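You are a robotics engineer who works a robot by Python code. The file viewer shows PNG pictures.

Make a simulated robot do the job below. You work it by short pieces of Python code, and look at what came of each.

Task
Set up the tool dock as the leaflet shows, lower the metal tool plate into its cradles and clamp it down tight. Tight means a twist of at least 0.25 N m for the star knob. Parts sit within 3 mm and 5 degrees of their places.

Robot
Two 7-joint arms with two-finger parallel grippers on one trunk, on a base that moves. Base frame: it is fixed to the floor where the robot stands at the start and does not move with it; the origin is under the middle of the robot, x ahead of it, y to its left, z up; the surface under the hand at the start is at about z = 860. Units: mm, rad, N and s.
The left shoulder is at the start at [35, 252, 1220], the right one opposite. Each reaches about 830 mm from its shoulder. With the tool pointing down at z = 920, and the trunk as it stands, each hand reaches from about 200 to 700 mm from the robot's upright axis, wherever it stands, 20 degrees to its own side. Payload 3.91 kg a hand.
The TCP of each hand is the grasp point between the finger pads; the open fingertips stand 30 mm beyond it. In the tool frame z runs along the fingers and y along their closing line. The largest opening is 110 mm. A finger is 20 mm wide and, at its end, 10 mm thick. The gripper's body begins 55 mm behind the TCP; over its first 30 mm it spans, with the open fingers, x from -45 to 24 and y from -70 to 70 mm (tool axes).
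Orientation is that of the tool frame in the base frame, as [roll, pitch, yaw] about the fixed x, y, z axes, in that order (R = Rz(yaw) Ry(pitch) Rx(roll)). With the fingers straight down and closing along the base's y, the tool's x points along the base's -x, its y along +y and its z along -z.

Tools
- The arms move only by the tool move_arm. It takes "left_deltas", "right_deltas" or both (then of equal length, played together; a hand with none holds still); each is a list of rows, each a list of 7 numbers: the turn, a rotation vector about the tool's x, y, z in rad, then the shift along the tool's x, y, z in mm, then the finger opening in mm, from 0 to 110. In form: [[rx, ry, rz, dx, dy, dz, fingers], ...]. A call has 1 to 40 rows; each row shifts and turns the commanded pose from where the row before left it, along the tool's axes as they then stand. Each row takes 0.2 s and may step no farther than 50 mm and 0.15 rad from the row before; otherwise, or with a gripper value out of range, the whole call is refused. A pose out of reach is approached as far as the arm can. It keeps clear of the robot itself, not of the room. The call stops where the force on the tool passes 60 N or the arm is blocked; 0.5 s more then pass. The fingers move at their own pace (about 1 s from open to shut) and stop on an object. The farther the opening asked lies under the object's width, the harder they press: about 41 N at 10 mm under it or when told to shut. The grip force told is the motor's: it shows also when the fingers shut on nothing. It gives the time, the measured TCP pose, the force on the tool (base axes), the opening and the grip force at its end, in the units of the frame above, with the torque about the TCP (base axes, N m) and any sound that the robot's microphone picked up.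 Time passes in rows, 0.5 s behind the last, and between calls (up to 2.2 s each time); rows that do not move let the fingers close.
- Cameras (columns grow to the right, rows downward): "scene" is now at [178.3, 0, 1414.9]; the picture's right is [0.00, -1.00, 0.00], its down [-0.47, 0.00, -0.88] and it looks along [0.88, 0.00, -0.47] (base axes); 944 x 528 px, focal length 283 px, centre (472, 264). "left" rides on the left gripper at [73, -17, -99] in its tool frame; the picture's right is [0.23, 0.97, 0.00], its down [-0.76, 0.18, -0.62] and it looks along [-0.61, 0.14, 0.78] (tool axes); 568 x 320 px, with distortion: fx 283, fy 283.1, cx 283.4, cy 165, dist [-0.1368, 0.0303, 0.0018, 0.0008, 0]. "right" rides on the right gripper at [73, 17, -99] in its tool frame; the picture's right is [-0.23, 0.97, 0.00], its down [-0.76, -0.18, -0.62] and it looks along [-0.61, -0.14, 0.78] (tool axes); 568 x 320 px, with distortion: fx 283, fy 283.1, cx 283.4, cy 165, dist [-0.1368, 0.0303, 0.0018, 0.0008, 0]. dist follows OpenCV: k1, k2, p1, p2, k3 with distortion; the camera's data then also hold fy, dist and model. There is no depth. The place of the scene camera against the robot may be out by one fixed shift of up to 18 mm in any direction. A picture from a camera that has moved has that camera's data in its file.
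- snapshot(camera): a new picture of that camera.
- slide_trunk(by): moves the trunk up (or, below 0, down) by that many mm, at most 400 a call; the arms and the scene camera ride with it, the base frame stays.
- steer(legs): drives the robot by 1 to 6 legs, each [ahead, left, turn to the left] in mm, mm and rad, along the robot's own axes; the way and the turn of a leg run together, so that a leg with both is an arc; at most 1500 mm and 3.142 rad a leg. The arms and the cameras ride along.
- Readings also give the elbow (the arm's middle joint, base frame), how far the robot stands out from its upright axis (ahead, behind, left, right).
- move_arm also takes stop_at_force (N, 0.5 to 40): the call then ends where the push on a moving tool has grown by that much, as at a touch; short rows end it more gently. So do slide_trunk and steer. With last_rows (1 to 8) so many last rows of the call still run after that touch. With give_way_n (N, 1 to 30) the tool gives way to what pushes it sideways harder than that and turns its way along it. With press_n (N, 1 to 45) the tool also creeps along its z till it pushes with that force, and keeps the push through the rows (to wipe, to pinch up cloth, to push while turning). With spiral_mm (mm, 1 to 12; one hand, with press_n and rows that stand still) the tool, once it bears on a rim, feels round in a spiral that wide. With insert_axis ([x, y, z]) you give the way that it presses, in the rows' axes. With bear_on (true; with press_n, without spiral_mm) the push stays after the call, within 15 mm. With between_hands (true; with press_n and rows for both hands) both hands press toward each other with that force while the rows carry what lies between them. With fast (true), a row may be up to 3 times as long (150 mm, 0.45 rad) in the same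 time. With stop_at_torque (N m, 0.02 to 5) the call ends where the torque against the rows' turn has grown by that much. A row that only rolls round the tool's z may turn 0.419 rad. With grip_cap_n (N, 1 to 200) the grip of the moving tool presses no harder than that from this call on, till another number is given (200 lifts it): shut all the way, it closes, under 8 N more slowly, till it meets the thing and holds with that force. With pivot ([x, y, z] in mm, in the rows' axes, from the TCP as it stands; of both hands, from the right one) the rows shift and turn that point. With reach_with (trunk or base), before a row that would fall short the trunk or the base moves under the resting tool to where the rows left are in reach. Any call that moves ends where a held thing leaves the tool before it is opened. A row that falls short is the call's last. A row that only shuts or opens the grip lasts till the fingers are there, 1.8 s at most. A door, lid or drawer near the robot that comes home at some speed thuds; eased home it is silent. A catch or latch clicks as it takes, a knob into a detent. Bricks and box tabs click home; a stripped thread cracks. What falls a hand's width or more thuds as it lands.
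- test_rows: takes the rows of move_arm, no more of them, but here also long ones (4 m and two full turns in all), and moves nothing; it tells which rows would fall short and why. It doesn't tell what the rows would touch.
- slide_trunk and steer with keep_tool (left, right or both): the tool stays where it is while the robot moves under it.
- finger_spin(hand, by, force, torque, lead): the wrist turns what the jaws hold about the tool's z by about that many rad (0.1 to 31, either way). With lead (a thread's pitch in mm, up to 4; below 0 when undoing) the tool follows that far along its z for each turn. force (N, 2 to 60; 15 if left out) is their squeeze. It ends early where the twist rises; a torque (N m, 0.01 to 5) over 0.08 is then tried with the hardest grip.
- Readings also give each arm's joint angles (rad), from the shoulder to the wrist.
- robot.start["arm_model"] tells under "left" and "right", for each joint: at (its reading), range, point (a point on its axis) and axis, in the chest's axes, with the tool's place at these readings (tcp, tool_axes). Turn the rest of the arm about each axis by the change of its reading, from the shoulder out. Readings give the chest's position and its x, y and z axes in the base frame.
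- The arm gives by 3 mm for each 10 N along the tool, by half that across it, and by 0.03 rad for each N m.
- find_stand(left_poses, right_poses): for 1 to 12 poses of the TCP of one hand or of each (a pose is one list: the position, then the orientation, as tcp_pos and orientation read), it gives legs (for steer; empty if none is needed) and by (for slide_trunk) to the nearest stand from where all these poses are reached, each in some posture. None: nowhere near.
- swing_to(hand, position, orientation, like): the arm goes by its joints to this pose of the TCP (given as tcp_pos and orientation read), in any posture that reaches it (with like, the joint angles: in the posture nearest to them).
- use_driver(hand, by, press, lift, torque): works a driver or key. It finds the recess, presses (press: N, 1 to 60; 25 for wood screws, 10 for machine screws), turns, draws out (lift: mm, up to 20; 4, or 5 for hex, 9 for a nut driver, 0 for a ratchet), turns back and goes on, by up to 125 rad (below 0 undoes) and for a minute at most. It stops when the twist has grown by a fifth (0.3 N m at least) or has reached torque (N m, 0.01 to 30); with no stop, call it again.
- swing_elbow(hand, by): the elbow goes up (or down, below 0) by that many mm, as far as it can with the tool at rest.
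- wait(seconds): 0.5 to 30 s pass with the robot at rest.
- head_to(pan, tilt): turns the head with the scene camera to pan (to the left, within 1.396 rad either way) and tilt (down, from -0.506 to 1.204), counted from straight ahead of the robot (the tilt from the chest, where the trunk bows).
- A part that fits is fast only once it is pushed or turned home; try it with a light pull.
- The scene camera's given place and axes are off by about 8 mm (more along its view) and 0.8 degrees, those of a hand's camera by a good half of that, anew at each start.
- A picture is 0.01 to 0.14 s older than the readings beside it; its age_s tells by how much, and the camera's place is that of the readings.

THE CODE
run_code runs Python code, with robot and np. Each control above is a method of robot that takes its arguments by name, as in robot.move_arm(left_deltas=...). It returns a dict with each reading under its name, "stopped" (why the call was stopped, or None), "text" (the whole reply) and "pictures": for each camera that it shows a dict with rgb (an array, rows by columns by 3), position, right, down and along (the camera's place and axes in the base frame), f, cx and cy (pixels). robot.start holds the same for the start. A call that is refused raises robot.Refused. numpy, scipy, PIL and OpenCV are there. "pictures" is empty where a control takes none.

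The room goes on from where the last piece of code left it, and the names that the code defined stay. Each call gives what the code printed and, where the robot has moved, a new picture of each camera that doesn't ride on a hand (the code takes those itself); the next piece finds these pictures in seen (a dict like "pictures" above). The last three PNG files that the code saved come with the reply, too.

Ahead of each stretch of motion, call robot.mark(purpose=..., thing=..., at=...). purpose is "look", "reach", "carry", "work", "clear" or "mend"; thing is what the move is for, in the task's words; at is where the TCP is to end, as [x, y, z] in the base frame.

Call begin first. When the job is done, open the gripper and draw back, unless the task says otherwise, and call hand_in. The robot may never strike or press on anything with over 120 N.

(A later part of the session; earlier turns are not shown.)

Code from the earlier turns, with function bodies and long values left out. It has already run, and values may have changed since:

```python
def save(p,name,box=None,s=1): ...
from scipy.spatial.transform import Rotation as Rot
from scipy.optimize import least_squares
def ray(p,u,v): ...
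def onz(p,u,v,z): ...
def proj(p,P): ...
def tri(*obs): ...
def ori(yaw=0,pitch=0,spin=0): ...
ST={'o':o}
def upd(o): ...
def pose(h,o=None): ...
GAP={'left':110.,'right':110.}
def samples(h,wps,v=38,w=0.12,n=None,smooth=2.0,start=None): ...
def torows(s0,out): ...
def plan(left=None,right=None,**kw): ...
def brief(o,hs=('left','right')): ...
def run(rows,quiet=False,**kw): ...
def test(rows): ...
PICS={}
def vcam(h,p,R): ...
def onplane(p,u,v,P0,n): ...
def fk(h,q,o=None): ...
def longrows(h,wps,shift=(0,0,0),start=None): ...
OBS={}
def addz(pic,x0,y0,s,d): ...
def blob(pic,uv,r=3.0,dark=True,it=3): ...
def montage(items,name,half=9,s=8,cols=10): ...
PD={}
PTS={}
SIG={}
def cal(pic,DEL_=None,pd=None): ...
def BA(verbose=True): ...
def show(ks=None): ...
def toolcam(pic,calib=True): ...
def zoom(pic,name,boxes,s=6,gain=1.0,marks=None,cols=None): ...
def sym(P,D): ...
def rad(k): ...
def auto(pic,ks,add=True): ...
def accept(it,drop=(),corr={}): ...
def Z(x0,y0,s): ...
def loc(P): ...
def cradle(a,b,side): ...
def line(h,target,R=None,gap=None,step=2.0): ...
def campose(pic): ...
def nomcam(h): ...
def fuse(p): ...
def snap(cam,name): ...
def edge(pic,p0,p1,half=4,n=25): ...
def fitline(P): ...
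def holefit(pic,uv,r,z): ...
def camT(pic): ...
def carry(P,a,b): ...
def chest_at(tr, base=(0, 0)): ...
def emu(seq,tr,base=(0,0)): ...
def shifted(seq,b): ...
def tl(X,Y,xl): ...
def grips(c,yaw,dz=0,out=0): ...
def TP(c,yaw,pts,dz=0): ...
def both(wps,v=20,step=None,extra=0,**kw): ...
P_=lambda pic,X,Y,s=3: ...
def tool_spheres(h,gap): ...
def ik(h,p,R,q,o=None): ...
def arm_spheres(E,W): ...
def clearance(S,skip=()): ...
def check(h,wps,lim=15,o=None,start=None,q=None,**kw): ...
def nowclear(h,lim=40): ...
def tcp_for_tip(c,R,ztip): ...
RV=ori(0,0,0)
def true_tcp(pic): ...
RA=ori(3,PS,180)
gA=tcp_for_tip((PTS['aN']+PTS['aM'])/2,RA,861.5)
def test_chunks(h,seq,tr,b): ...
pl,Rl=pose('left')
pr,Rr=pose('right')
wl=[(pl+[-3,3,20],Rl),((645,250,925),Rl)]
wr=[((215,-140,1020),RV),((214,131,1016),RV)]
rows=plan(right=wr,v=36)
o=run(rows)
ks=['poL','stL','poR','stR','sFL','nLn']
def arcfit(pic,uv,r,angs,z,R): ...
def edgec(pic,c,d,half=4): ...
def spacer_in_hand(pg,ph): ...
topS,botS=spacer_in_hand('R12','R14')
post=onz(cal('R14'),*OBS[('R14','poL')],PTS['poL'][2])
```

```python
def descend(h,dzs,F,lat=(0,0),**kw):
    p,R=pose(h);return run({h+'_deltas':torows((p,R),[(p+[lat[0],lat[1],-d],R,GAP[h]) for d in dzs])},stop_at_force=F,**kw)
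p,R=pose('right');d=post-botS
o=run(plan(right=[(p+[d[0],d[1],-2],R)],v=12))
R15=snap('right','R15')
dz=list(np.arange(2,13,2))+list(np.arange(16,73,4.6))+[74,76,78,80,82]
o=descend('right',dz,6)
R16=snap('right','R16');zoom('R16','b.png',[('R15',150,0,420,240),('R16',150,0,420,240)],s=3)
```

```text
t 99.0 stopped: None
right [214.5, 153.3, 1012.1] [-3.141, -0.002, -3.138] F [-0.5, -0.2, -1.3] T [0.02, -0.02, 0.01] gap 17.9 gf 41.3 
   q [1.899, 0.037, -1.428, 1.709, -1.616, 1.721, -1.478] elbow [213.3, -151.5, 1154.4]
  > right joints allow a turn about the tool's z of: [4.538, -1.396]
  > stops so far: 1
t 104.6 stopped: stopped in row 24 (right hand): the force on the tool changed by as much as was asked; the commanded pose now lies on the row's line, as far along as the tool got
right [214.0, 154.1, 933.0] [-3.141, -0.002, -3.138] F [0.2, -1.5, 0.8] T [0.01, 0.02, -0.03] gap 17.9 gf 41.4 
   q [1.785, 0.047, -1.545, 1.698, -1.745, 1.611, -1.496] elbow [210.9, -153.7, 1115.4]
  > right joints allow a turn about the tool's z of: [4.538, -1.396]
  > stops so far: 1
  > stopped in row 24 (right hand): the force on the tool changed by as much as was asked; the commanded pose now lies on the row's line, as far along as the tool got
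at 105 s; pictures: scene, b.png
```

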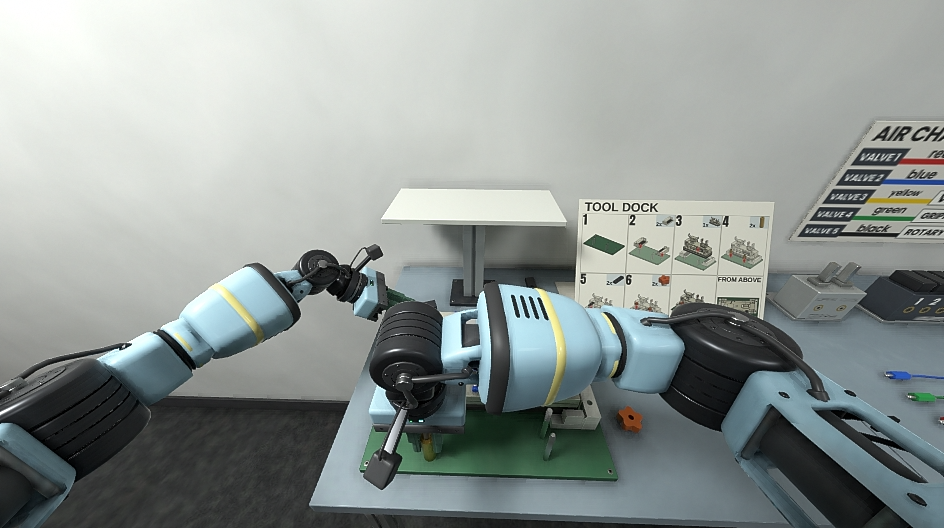

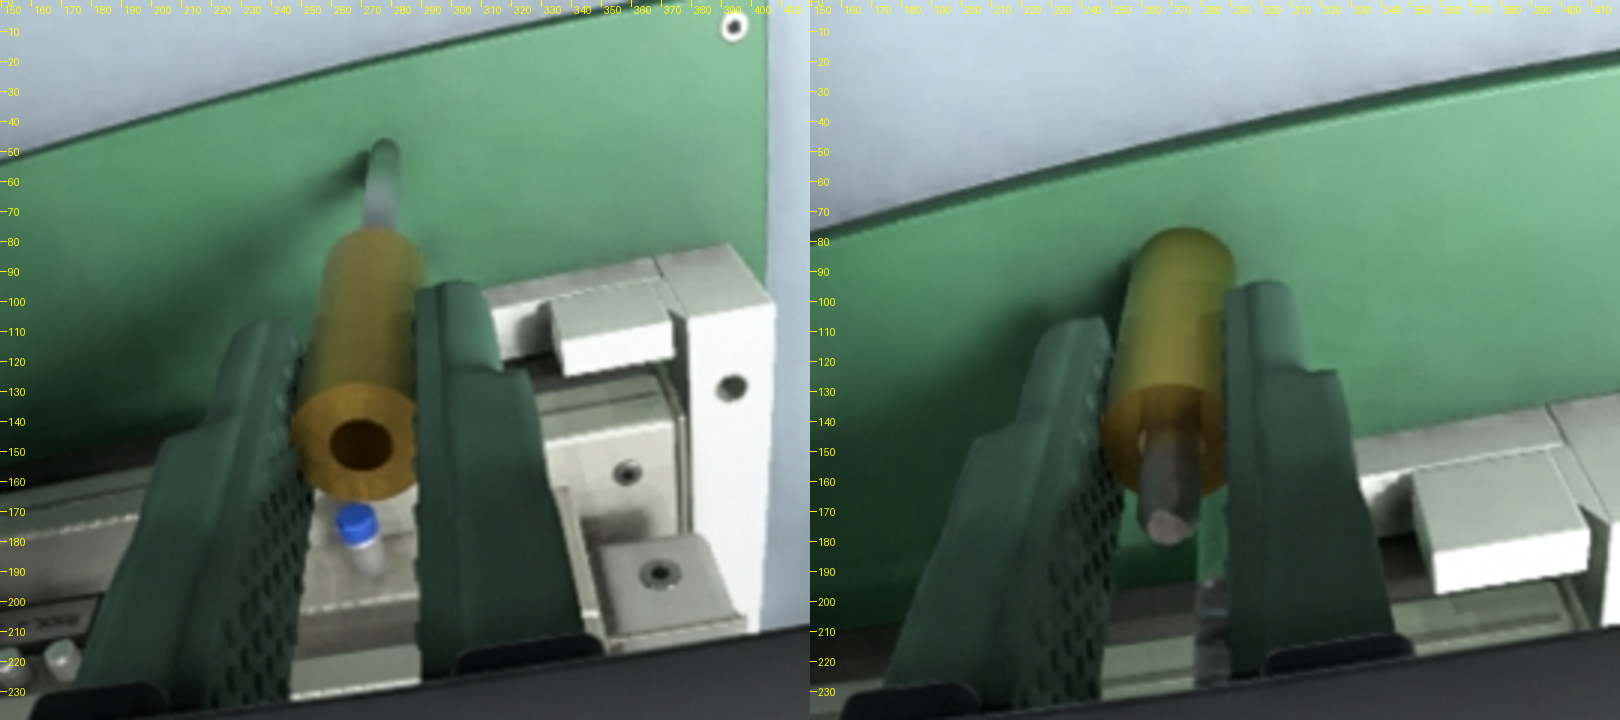

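```python
robot.mark(purpose='clear',thing='spacer',at=[214,153,995])
o=run({'right_deltas':[[0,0,0,0,0,0,36]]},quiet=True)
p,R=pose('right');s1=PTS['sp1']
wr=[(p+[0,0,66],RV,36),((218,-110,1003),RV,38),((320,-178,1000),RV,38),((s1[0]-3,s1[1],985),RV,38),((s1[0],s1[1],958),RV,38)]
check('right',wr+[((s1[0],s1[1],922),RV)]);rows=plan(right=wr,v=38);t=test(rows)
robot.mark(purpose='reach',thing='spacer',at=[s1[0],s1[1],922])
o=run(rows);R17=snap('right','R17')
zoom('R17','b.png',[(0,0,568,260)],s=3,marks=proj(cal('R17'),[PTS[j] for j in('sp1','sBR','aN','aM','fFR')]))
```

```text
right 19 rows; end q [ 1.77  0.62 -1.43  1.31 -1.73  1.55 -2.46] elbow [ 162. -340. 1123.] err 0.1 {('tip', 'poL'): (13, 1), ('finger', 'poL'): (10, 1)}
18 rows: every row is in reach
t 109.1 stopped: None
right [417.7, -172.3, 956.4] [3.141, -0.007, 3.138] F [-0.1, -0.6, 0.2] T [0.0, 0.03, 0.0] gap 37.2 gf 0.0 
   q [1.806, 0.641, -1.395, 1.34, -1.71, 1.621, -2.449] elbow [160.8, -344.1, 1133.7]
  > right joints allow a turn about the tool's z of: [5.411, -0.524]
  > stops so far: 1
at 109 s; pictures: scene, b.png
```

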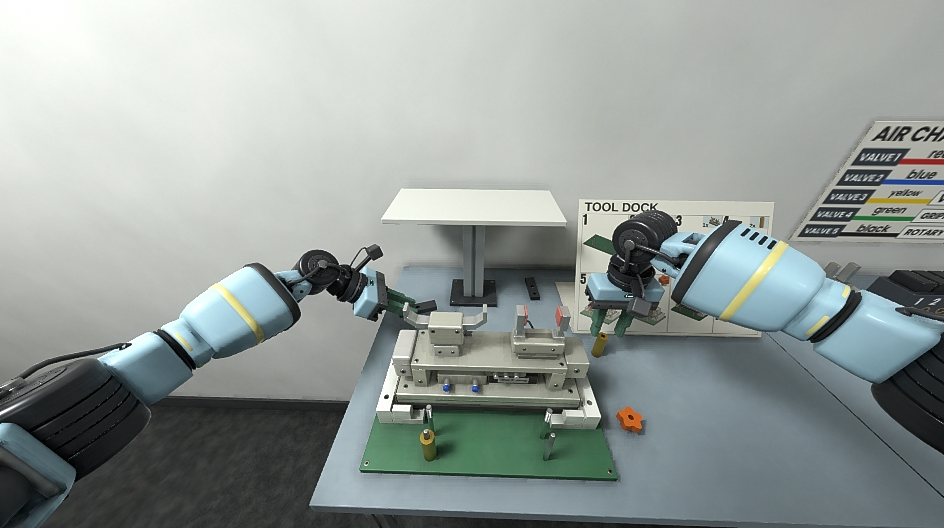

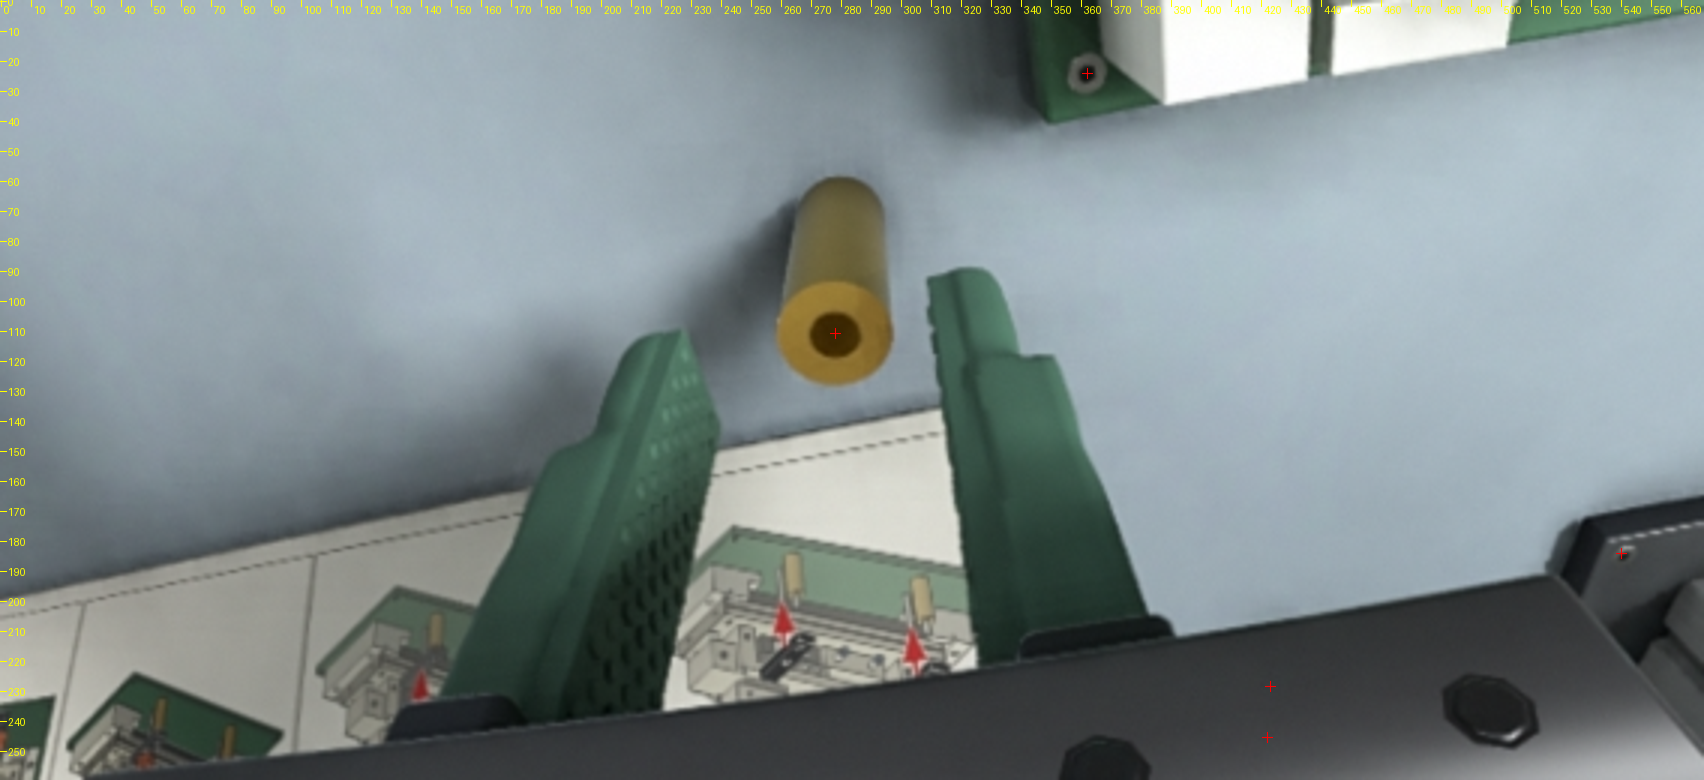

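```python
it=auto('R17',['sp1','sBR','fFR'])
o=run(plan(right=[((s1[0]-0.3,s1[1],922),RV,34)],v=14),quiet=True)
o=run({'right_deltas':[[0,0,0,0,0,0,0]]});R18=snap('right','R18')
if 16<o['right_finger_gap']<21:
    p,R=pose('right')
    wr=[(p+[-3,-3,45],RV),((330,-180,1015),RV),((225,-130,1018),RV),((214,-44,1015),RV)]
    check('right',wr);rows=plan(right=wr,v=34);t=test(rows)
    robot.mark(purpose='carry',thing='spacer',at=[214,-22,933])
    o=run(rows);R19=snap('right','R19')
    zoom('R19','b.png',[(0,0,568,260)],s=3,marks=proj(cal('R19'),[PTS[j] for j in ('poL','stL','poR','stR','sFL','sFR','nRn','k2')]))
    zoom('R19','a.png',[('R18',240,20,380,170),('R19',240,20,380,170)],s=6)
```

```text
t 111.0 stopped: None
right [420.8, -170.6, 924.2] [-3.141, 0.01, 3.136] F [0.0, -0.6, 0.2] T [-0.01, 0.03, -0.02] gap 17.8 gf 41.8 
   q [1.756, 0.632, -1.412, 1.328, -1.749, 1.555, -2.449] elbow [160.0, -341.9, 1119.9]
  > right joints allow a turn about the tool's z of: [5.585, -0.524]
  > stops so far: 1
right 12 rows; end q [ 1.86  0.64 -1.35  2.15 -1.56  1.75 -1.64] elbow [ 164. -344. 1151.] err 0.1 {}
13 rows: every row is in reach
t 114.1 stopped: None
right [214.3, -45.2, 1017.3] [3.141, -0.006, -3.137] F [-0.4, -0.4, -0.9] T [0.01, -0.02, 0.0] gap 17.8 gf 40.4 
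   q [1.874, 0.642, -1.363, 2.15, -1.546, 1.738, -1.641] elbow [165.1, -347.8, 1152.6]
  > right joints allow a turn about the tool's z of: [4.538, -1.222]
  > stops so far: 1
at 114 s; pictures: scene, b.png, a.png
```

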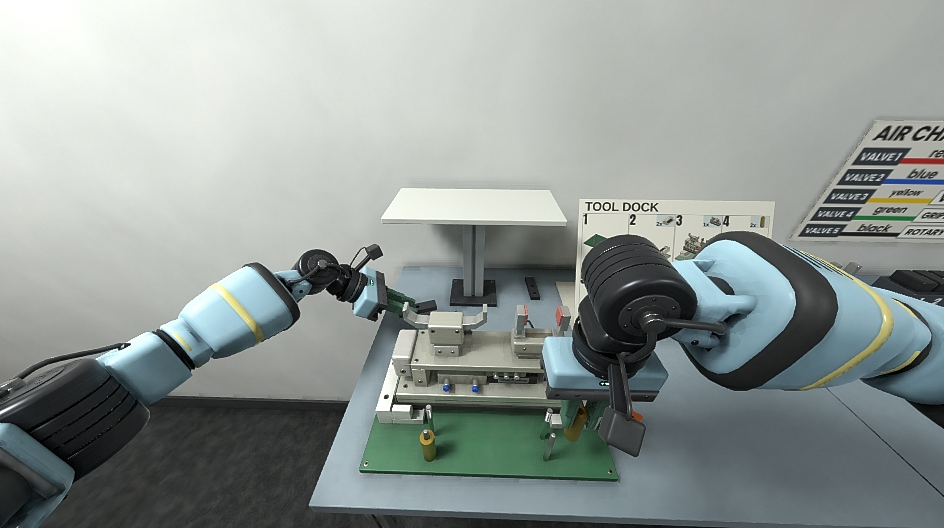

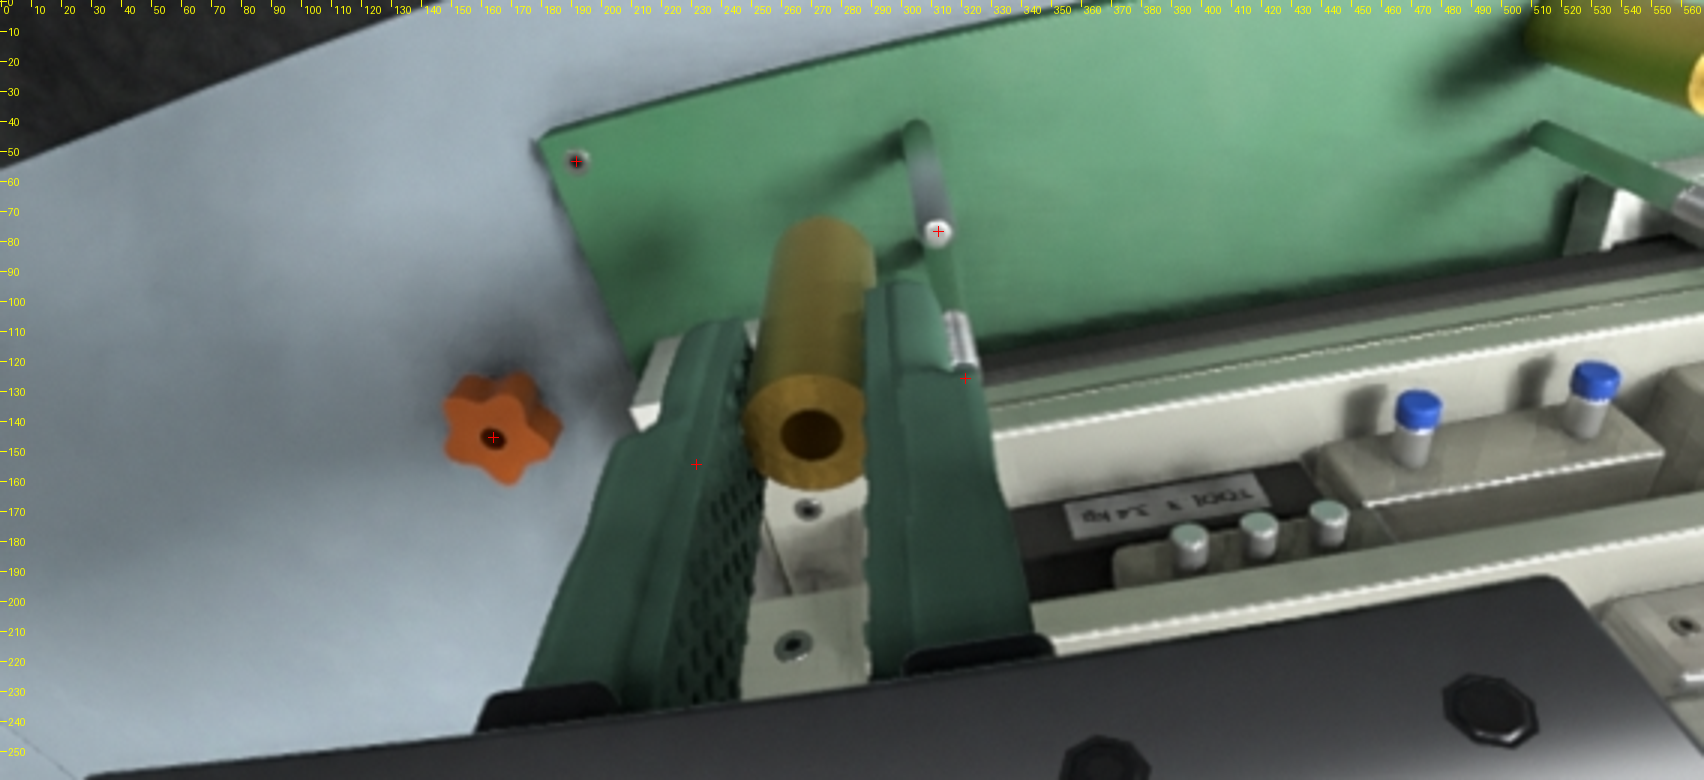

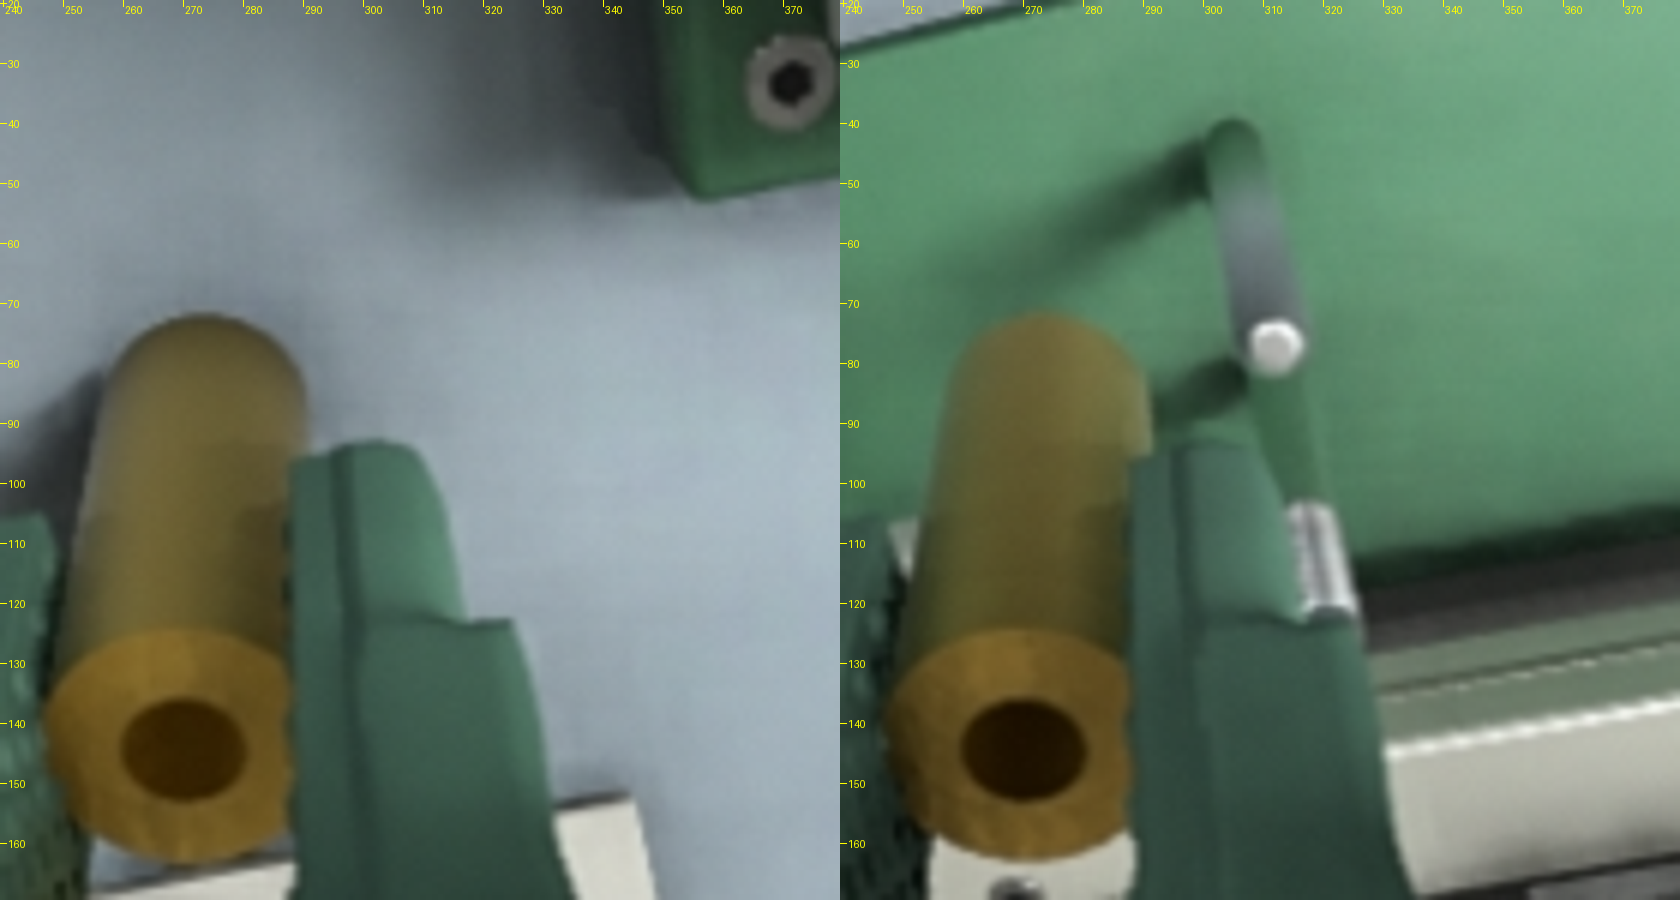

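```python
OBS[('R19','poR')]=np.array([240+(1274-840)/6-.5,20+346/6-.5]);SIG[('R19','poR')]=0.35
it=auto('R19',['k2','sFR'])+auto('R18',['sBR'])
BA(False);print(PD['R19'],PD['R18'])
topS,botS=spacer_in_hand('R18','R19')
post=onz(cal('R19'),*OBS[('R19','poR')],PTS['poR'][2]);print(post,post-botS,true_tcp('R19')[0])
def upright(h,pic,ref,axis,tgt,yaw=0.0):
    # new pose of the hand, so that the held point ref goes to tgt and the held axis stands upright
    p,R=pose(h);pt,_=true_tcp(pic);a=axis/np.linalg.norm(axis);dR=Rot.from_rotvec(np.cross(a,[0,0,1])+[0,0,yaw]).as_matrix()
    return p+(tgt+dR@(pt-ref)-pt),dR@R
pn,Rn=upright('right','R19',botS,topS-botS,post+[0,0,4]);print(pn,Rot.from_matrix(Rn).as_euler('xyz').tolist())
o=run(plan(right=[(pn,Rn)],v=12))
R20=snap('right','R20')
o=descend('right',dz,6)
R21=snap('right','R21');zoom('R16','b.png',[('R20',150,0,420,240),('R21',150,0,420,240)],s=3)
```

```text
[-0.07  0.17  0.06  0.    0.   -0.  ] [-0.53 -0.03 -0.16 -0.    0.    0.  ]
standing: top [ 420.57 -170.12  917.  ] 4.37212139953508 bottom [ 420.23 -170.16  860.3 ] 0.13785123828409293
held: carried [[ 214.73  -45.26 1009.76]
 [ 213.82  -45.3   953.07]] seen [ 214.74  -45.26 1009.76] [213.53 -45.29 953.07] 0.08433170023893818 bottom less bias [213.87 -45.24 953.07]
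[214.31 -22.63 946.43] [ 0.61 22.64 -6.64] [ 214.64  -45.15 1017.  ]
[ 213.74  -22.57 1014.67] [3.140891936077226, 0.012276267056557044, -3.1370003391326224]
t 115.2 stopped: None
right [212.1, -22.6, 1013.3] [3.141, 0.012, -3.137] F [-0.8, 0.1, -0.9] T [0.01, 0.0, -0.01] gap 17.8 gf 41.2 
   q [1.873, 0.572, -1.375, 2.138, -1.574, 1.735, -1.587] elbow [175.1, -323.9, 1152.9]
  > right joints allow a turn about the tool's z of: [4.538, -1.396]
  > stops so far: 1
t 119.0 stopped: stopped in row 17 (right hand): the force on the tool changed by as much as was asked; the commanded pose now lies on the row's line, as far along as the tool got
right [213.0, -22.9, 960.3] [3.142, 0.013, -3.137] F [2.3, 0.3, -0.8] T [-0.03, -0.07, 0.0] gap 17.8 gf 40.9 
   q [1.792, 0.583, -1.463, 2.135, -1.703, 1.656, -1.606] elbow [170.4, -329.3, 1130.0]
  > right joints allow a turn about the tool's z of: [4.538, -1.396]
  > stops so far: 1
  > stopped in row 17 (right hand): the force on the tool changed by as much as was asked; the commanded pose now lies on the row's line, as far along as the tool got
at 119 s; pictures: scene, b.png
```

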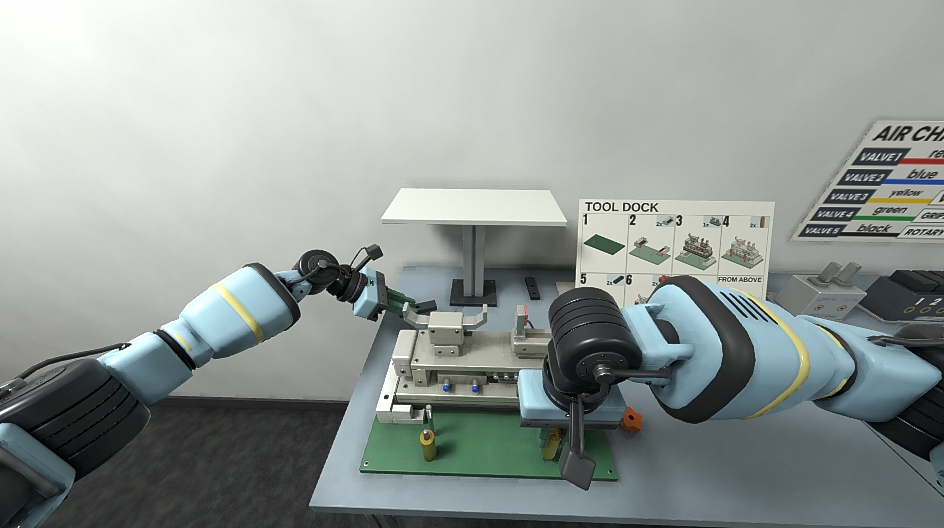

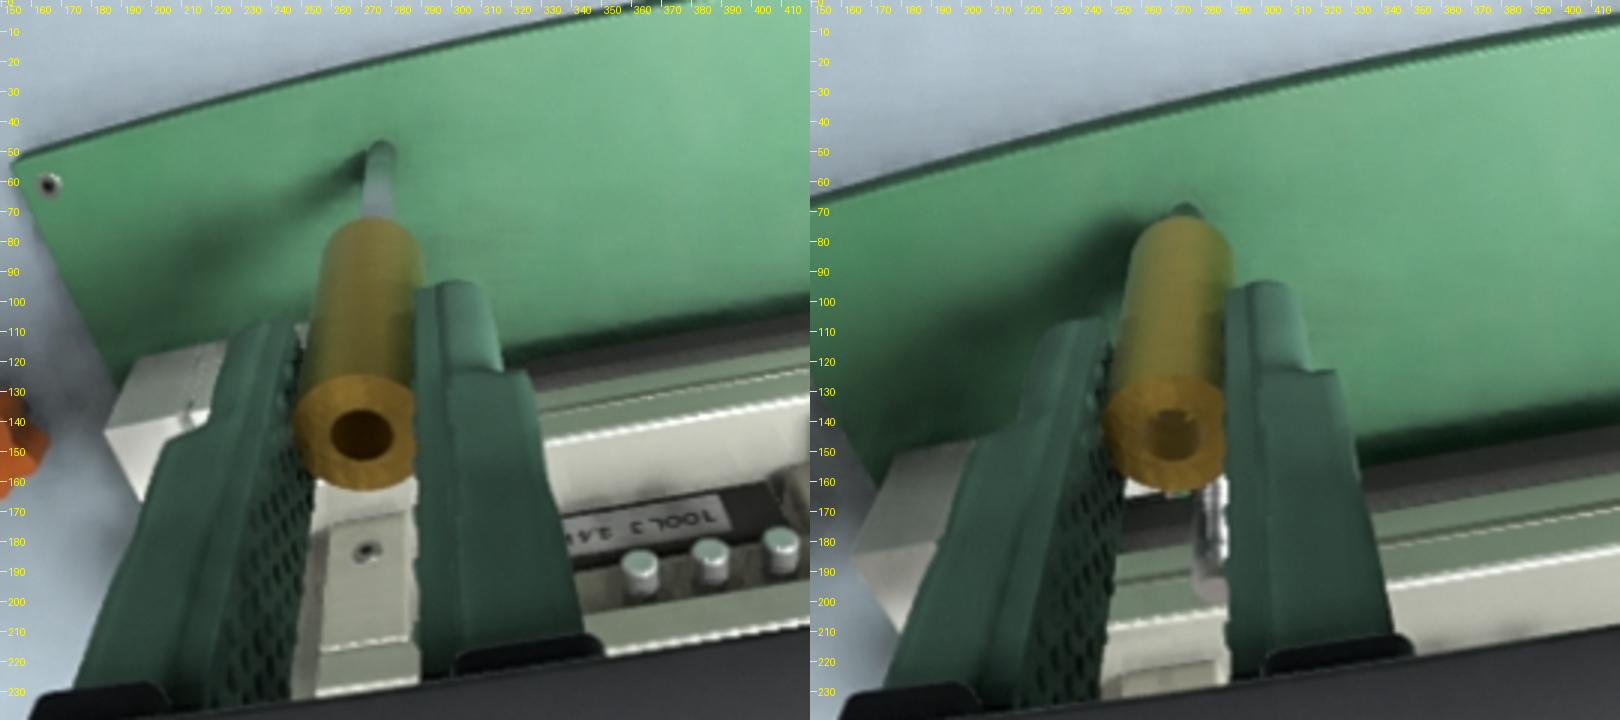

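```python
o=descend('right',[3,7,11,15,19,22,24,26,28,30],9,lat=(0.8,0.1))
R22=snap('right','R22');zoom('R22','b.png',[(150,0,420,240)],s=3)
wr=[((214,-22,1000),RV,36),((240,-130,1005),ori(0,8,30),36),((350,-205,1005),ori(5,30,115),36),((455,-135,965),ori(10,50,180),36),((535,-70,918),RA,36),(gA+[-14,-0.7,24],RA,35),(gA,RA,34)]
check('right',wr);test(plan(right=wr,v=34))
```

```text
t 121.7 stopped: stopped in row 10 (right hand): the force on the tool changed by as much as was asked; the commanded pose now lies on the row's line, as far along as the tool got
right [214.0, -21.4, 934.9] [-3.14, 0.012, -3.136] F [0.5, 0.1, 0.4] T [0.01, -0.03, 0.0] gap 17.8 gf 41.0 
   q [1.749, 0.583, -1.496, 2.121, -1.763, 1.625, -1.618] elbow [170.7, -330.3, 1114.3]
  > right joints allow a turn about the tool's z of: [4.712, -1.396]
  > stops so far: 1
  > stopped in row 10 (right hand): the force on the tool changed by as much as was asked; the commanded pose now lies on the row's line, as far along as the tool got
right 35 rows; end q [ 1.52  0.23 -1.17  0.89 -2.66  0.8   0.78] elbow [ 183. -220. 1044.] err 0.0 {('tip', 'table'): (4, 35), ('arm', 'deck'): (20, 35), ('arm', 'blkR'): (-2, 35), ('arm', 'par'): (15, 32), ('arm', 'parj'): (12, 31), ('tip', 'poR'): (6, 2), ('finger', 'poR'): (3, 1), ('rail', 'leaf'): (9, 33), ('tip', 'leaf'): (-1, 30), ('finger', 'leaf'): (4, 30)}
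36 rows: every row is in reach
at 122 s; pictures: scene, b.png
```

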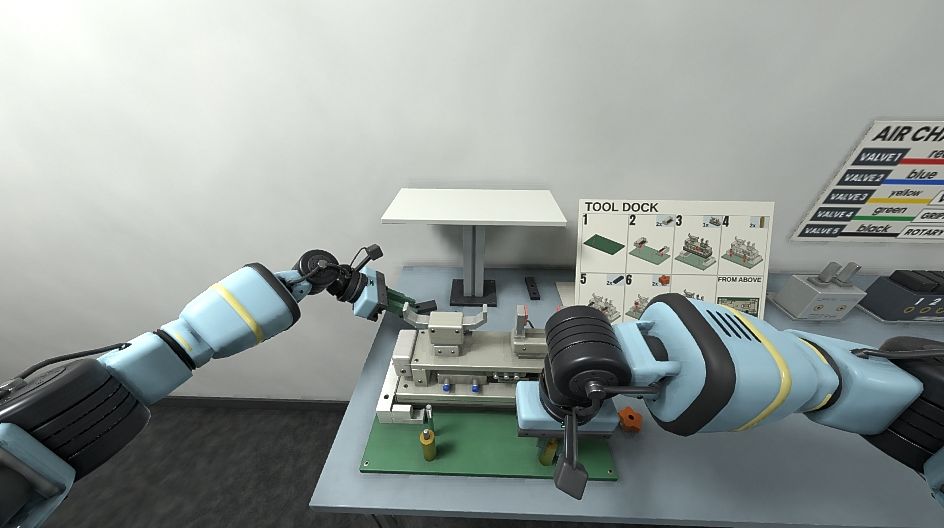

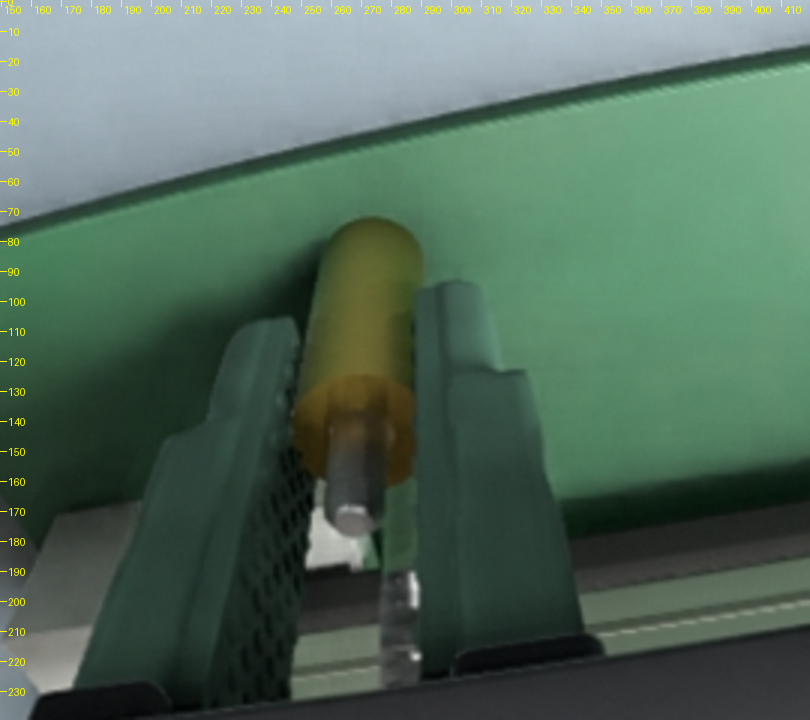

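```python
def swing_q(h,q,by):
    q=np.array(q,float);p,R,pts,_=fk(h,q);z0=pts[3][2]
    for _ in range(400):
        t,Q,pts,axs=fk(h,q)
        if (pts[3][2]-z0-by)*np.sign(by)>=0: break
        J=np.vstack([np.cross(axs,t-pts).T/300,axs.T]);n=np.linalg.svd(J)[2][-1]
        n*=np.sign((fk(h,q+1e-3*n)[2][3][2]-pts[3][2])*by);q=ik(h,p,R,q+0.01*n)
    return q
q0=ST['o']['right_joint angles']
for PA in(38,42,46):
  RA=ori(3,PA,180);gA=tcp_for_tip((PTS['aN']+PTS['aM'])/2,RA,861.7)
  wr=[((214,-22,1000),RV,36),((240,-135,1005),ori(0,8,30),36),((350,-190,1010),ori(3,26,115),36),((445,-125,975),ori(5,PA,175),36),((480,-78,935),RA,36),(gA+[-40,-2,24],RA,35),(gA+[-8,-0.4,20],RA,35),(gA,RA,34)]
  for by in(0,50,90):
    print(PA,by,end=' ');check('right',wr,q=q0 if by==0 else swing_q('right',q0,by),lim=16)
```

```text
38 0 right 35 rows; end q [ 1.64  0.11 -1.19  0.59 -2.34  0.89  0.51] elbow [ 200. -178. 1080.] err 0.0 {('arm', 'shelf'): (19, 34), ('tip', 'table'): (4, 35), ('arm', 'deck'): (38, 35), ('arm', 'blkR'): (23, 35), ('arm', 'par'): (27, 35), ('arm', 'parj'): (6, 30), ('tip', 'poR'): (6, 2), ('finger', 'poR'): (3, 1), ('rail', 'leaf'): (9, 32), ('arm', 'leaf'): (39, 35)}
38 50 right 35 rows; end q [ 1.71  0.13 -1.44  0.59 -2.14  0.83  0.58] elbow [ 205. -182. 1095.] err 0.0 {('arm', 'shelf'): (19, 34), ('tip', 'table'): (4, 35), ('arm', 'blkR'): (29, 35), ('arm', 'par'): (32, 35), ('arm', 'parj'): (6, 30), ('tip', 'poR'): (6, 2), ('finger', 'poR'): (3, 1), ('rail', 'leaf'): (9, 32), ('arm', 'leaf'): (39, 35)}
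38 90 right 35 rows; end q [ 1.77  0.13 -1.62  0.59 -1.99  0.78  0.61] elbow [ 207. -183. 1107.] err 0.0 {('arm', 'shelf'): (19, 34), ('tip', 'table'): (4, 35), ('arm', 'blkR'): (33, 35), ('arm', 'par'): (33, 31), ('arm', 'parj'): (6, 30), ('tip', 'poR'): (6, 2), ('finger', 'poR'): (3, 1), ('rail', 'leaf'): (9, 32), ('arm', 'leaf'): (39, 35)}
42 0 right 35 rows; end q [ 1.6   0.17 -1.19  0.72 -2.44  0.86  0.62] elbow [ 195. -197. 1067.] err 0.0 {('arm', 'shelf'): (33, 34), ('tip', 'table'): (4, 35), ('arm', 'deck'): (35, 35), ('arm', 'blkR'): (13, 35), ('arm', 'par'): (21, 31), ('arm', 'parj'): (1, 30), ('tip', 'poR'): (6, 2), ('finger', 'poR'): (3, 1), ('rail', 'leaf'): (9, 33)}
42 50 right 35 rows; end q [ 1.69  0.19 -1.45  0.72 -2.25  0.79  0.71] elbow [ 201. -203. 1088.] err 0.0 {('arm', 'shelf'): (33, 34), ('tip', 'table'): (4, 35), ('arm', 'blkR'): (21, 35), ('arm', 'par'): (21, 31), ('arm', 'parj'): (1, 30), ('tip', 'poR'): (6, 2), ('finger', 'poR'): (3, 1), ('rail', 'leaf'): (9, 33)}
42 90 right 35 rows; end q [ 1.76  0.19 -1.64  0.72 -2.12  0.74  0.76] elbow [ 205. -203. 1103.] err 0.0 {('arm', 'shelf'): (33, 34), ('tip', 'table'): (4, 35), ('arm', 'blkR'): (27, 35), ('arm', 'par'): (21, 31), ('arm', 'parj'): (1, 30), ('tip', 'poR'): (6, 2), ('finger', 'poR'): (3, 1), ('rail', 'leaf'): (9, 33)}
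46 0 right 35 rows; end q [ 1.57  0.21 -1.19  0.82 -2.54  0.83  0.71] elbow [ 190. -211. 1056.] err 0.0 {('tip', 'table'): (4, 35), ('arm', 'deck'): (28, 35), ('bulge', 'blkR'): (11, 30), ('flange', 'blkR'): (13, 30), ('arm', 'blkR'): (5, 35), ('arm', 'par'): (10, 31), ('flange', 'parj'): (13, 30), ('arm', 'parj'): (-3, 31), ('tip', 'poR'): (6, 2), ('finger', 'poR'): (3, 1), ('rail', 'leaf'): (9, 33)}
46 50 right 35 rows; end q [ 1.67  0.23 -1.46  0.82 -2.38  0.76  0.83] elbow [ 197. -217. 1081.] err 0.0 {('tip', 'table'): (4, 35), ('arm', 'deck'): (31, 31), ('bulge', 'blkR'): (11, 30), ('flange', 'blkR'): (13, 30), ('arm', 'blkR'): (14, 35), ('arm', 'par'): (10, 31), ('flange', 'parj'): (13, 30), ('arm', 'parj'): (-3, 31), ('tip', 'poR'): (6, 2), ('finger', 'poR'): (3, 1), ('rail', 'leaf'): (9, 33)}
46 90 right 35 rows; end q [ 1.74  0.23 -1.65  0.82 -2.27  0.7   0.91] elbow [ 202. -217. 1099.] err 0.0 {('tip', 'table'): (4, 35), ('arm', 'deck'): (31, 31), ('bulge', 'blkR'): (11, 30), ('flange', 'blkR'): (13, 30), ('arm', 'blkR'): (20, 35), ('arm', 'par'): (10, 31), ('flange', 'parj'): (13, 30), ('arm', 'parj'): (-3, 31), ('tip', 'poR'): (6, 2), ('finger', 'poR'): (3, 1), ('rail', 'leaf'): (9, 33)}
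at 122 s; pictures: none, as the robot has not moved
```

```python
PA=40;RA=ori(3,PA,180);gA=tcp_for_tip((PTS['aN']+PTS['aM'])/2,RA,861.7);print(gA)
q50=swing_q('right',q0,70);print(fk('right',q50)[2][3])
for y1,a1,y2,a2,y3,a3 in[(-115,25,-78,20,-62,9),(-112,30,-72,24,-58,12),(-110,35,-68,28,-56,14),(-105,35,-62,30,-52,16)]:
  wr=[((214,-22,1000),RV,36),((240,-135,1005),ori(0,8,30),36),((350,-180,1005),ori(15,26,125),36),((450,y1,965),ori(a1,PA,180),36),((500,y2,935),ori(a2,PA,180),36),((555,y3,915),ori(a3,PA,180),35),(gA+[-6,-0.3,20],RA,35),(gA,RA,34)]
  for q in(q0,q50):
    print(y1,a1,end=' ');check('right',wr,q=q,lim=16)
```

```text
[603.41 -65.62 891.11]
[ 177.16 -324.03 1183.44]
-115 25 right 33 rows; end q [ 1.62  0.14 -1.19  0.66 -2.39  0.87  0.57] elbow [ 198. -189. 1073.] err 0.0 {('arm', 'shelf'): (25, 32), ('tip', 'table'): (4, 33), ('arm', 'deck'): (36, 33), ('arm', 'blkR'): (18, 33), ('arm', 'par'): (26, 33), ('arm', 'parj'): (23, 33), ('tip', 'poR'): (6, 2), ('finger', 'poR'): (3, 1), ('rail', 'leaf'): (8, 30), ('finger', 'leaf'): (14, 28)}
-115 25 right 33 rows; end q [ 1.74  0.16 -1.56  0.66 -2.11  0.78  0.67] elbow [ 205. -194. 1099.] err 0.0 {('arm', 'shelf'): (25, 32), ('tip', 'table'): (4, 33), ('arm', 'blkR'): (28, 33), ('arm', 'par'): (33, 33), ('arm', 'parj'): (26, 33), ('tip', 'poR'): (6, 2), ('finger', 'poR'): (3, 1), ('rail', 'leaf'): (8, 30), ('finger', 'leaf'): (14, 28)}
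-112 30 right 33 rows; end q [ 1.63  0.14 -1.2   0.66 -2.38  0.87  0.57] elbow [ 198. -189. 1074.] err 0.0 {('arm', 'shelf'): (25, 32), ('tip', 'table'): (4, 33), ('arm', 'deck'): (36, 33), ('arm', 'blkR'): (18, 33), ('arm', 'par'): (26, 33), ('arm', 'parj'): (24, 33), ('tip', 'poR'): (6, 2), ('finger', 'poR'): (3, 1), ('rail', 'leaf'): (10, 31)}
-112 30 right 33 rows; end q [ 1.74  0.16 -1.56  0.66 -2.11  0.78  0.67] elbow [ 205. -194. 1100.] err 0.0 {('arm', 'shelf'): (25, 32), ('tip', 'table'): (4, 33), ('arm', 'blkR'): (28, 33), ('arm', 'par'): (33, 33), ('arm', 'parj'): (26, 33), ('tip', 'poR'): (6, 2), ('finger', 'poR'): (3, 1), ('rail', 'leaf'): (10, 31)}
-110 35 right 33 rows; end q [ 1.63  0.14 -1.2   0.66 -2.38  0.87  0.57] elbow [ 198. -189. 1074.] err 0.0 {('arm', 'shelf'): (25, 32), ('tip', 'table'): (4, 33), ('arm', 'deck'): (37, 33), ('arm', 'blkR'): (18, 33), ('arm', 'par'): (26, 33), ('arm', 'parj'): (24, 33), ('tip', 'poR'): (6, 2), ('finger', 'poR'): (3, 1), ('rail', 'leaf'): (9, 31)}
-110 35 right 33 rows; end q [ 1.74  0.16 -1.58  0.66 -2.1   0.77  0.68] elbow [ 205. -194. 1101.] err 0.0 {('arm', 'shelf'): (25, 32), ('tip', 'table'): (4, 33), ('arm', 'blkR'): (28, 33), ('arm', 'par'): (33, 33), ('arm', 'parj'): (27, 33), ('tip', 'poR'): (6, 2), ('finger', 'poR'): (3, 1), ('rail', 'leaf'): (9, 31)}
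-105 35 right 33 rows; end q [ 1.63  0.14 -1.2   0.66 -2.38  0.87  0.57] elbow [ 198. -189. 1074.] err 0.0 {('arm', 'shelf'): (24, 31), ('tip', 'table'): (4, 33), ('arm', 'deck'): (37, 33), ('arm', 'blkR'): (18, 33), ('arm', 'par'): (26, 33), ('arm', 'parj'): (24, 33), ('tip', 'poR'): (6, 2), ('finger', 'poR'): (3, 1), ('rail', 'leaf'): (10, 31)}
-105 35 right 33 rows; end q [ 1.74  0.16 -1.58  0.66 -2.1   0.77  0.68] elbow [ 205. -194. 1101.] err 0.0 {('arm', 'shelf'): (24, 31), ('tip', 'table'): (4, 33), ('arm', 'blkR'): (28, 33), ('arm', 'par'): (33, 33), ('arm', 'parj'): (27, 33), ('tip', 'poR'): (6, 2), ('finger', 'poR'): (3, 1), ('rail', 'leaf'): (10, 31)}
at 122 s; pictures: none, as the robot has not moved
```

```python
S16=snap('scene','S16');f=fk('right',ST['o']['right_joint angles']);c=cal('S16');pts=[]
for C,r,_ in arm_spheres(f[2][3],f[2][5]):
    v=C-c['position'];d=np.linalg.norm(v);v/=d;u=np.cross(v,[0,0,1]);u/=np.linalg.norm(u);w=np.cross(v,u)
    pts+=[C+r*d/np.sqrt(d*d-r*r)*(u*np.cos(a)+w*np.sin(a)) for a in np.linspace(0,6.28,36)]
zoom('S16','a.png',[(480,220,944,528)],s=3,marks=proj(c,pts))
robot.mark(purpose='clear',thing='spacer',at=[214,-22,1000])
o=run({'right_deltas':[[0,0,0,0,0,0,36]]},quiet=True)
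p,R=pose('right')
wr=[(p+[0,0,66],RV,36),((240,-135,1005),ori(0,8,30),36),((350,-180,1005),ori(15,26,125),36),((450,-112,965),ori(30,PA,180),36),((500,-72,935),ori(24,PA,180),36),((562,-58,915),ori(11,PA,180),35)]
check('right',wr);rows=plan(right=wr,v=32,w=0.14);t=test(rows)
if 'every row' in t['text']:
    robot.mark(purpose='reach',thing='strap',at=gA.tolist())
    o=run(rows);nowclear('right',50);print(o['chest position']);R23=snap('right','R23')
    zoom('R23','b.png',[(0,0,568,260)],s=3,gain=1.3,marks=proj(cal('R23'),[PTS[j] for j in ('aN','aM','fFR','fBR','fFL')]))
```

```text
right 31 rows; end q [ 1.59  0.33 -1.21  1.08 -2.36  0.99  0.59] elbow [ 185. -252. 1065.] err 0.0 {('arm', 'blkR'): (35, 31), ('arm', 'parj'): (36, 31), ('tip', 'poR'): (13, 1), ('finger', 'poR'): (11, 1), ('rail', 'leaf'): (11, 29)}
29 rows: every row is in reach
t 128.5 stopped: None
right [563.3, -58.4, 916.4] [-3.139, -0.7, 0.193] F [-0.1, 0.1, -0.6] T [-0.01, 0.0, 0.03] gap 35.7 gf 0.0 
   q [1.581, 0.335, -1.189, 1.08, -2.365, 0.995, 0.579] elbow [188.0, -254.4, 1062.8]
  > right joints allow a turn about the tool's z of: [2.793, -3.84]
  > stops so far: 1
right {('arm', 'shelf'): 37, ('arm', 'blkR'): 36, ('arm', 'par'): 44, ('arm', 'parj'): 37}
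[-138.8, 81.1, 1182.7]
at 128 s; pictures: scene, a.png, b.png
```

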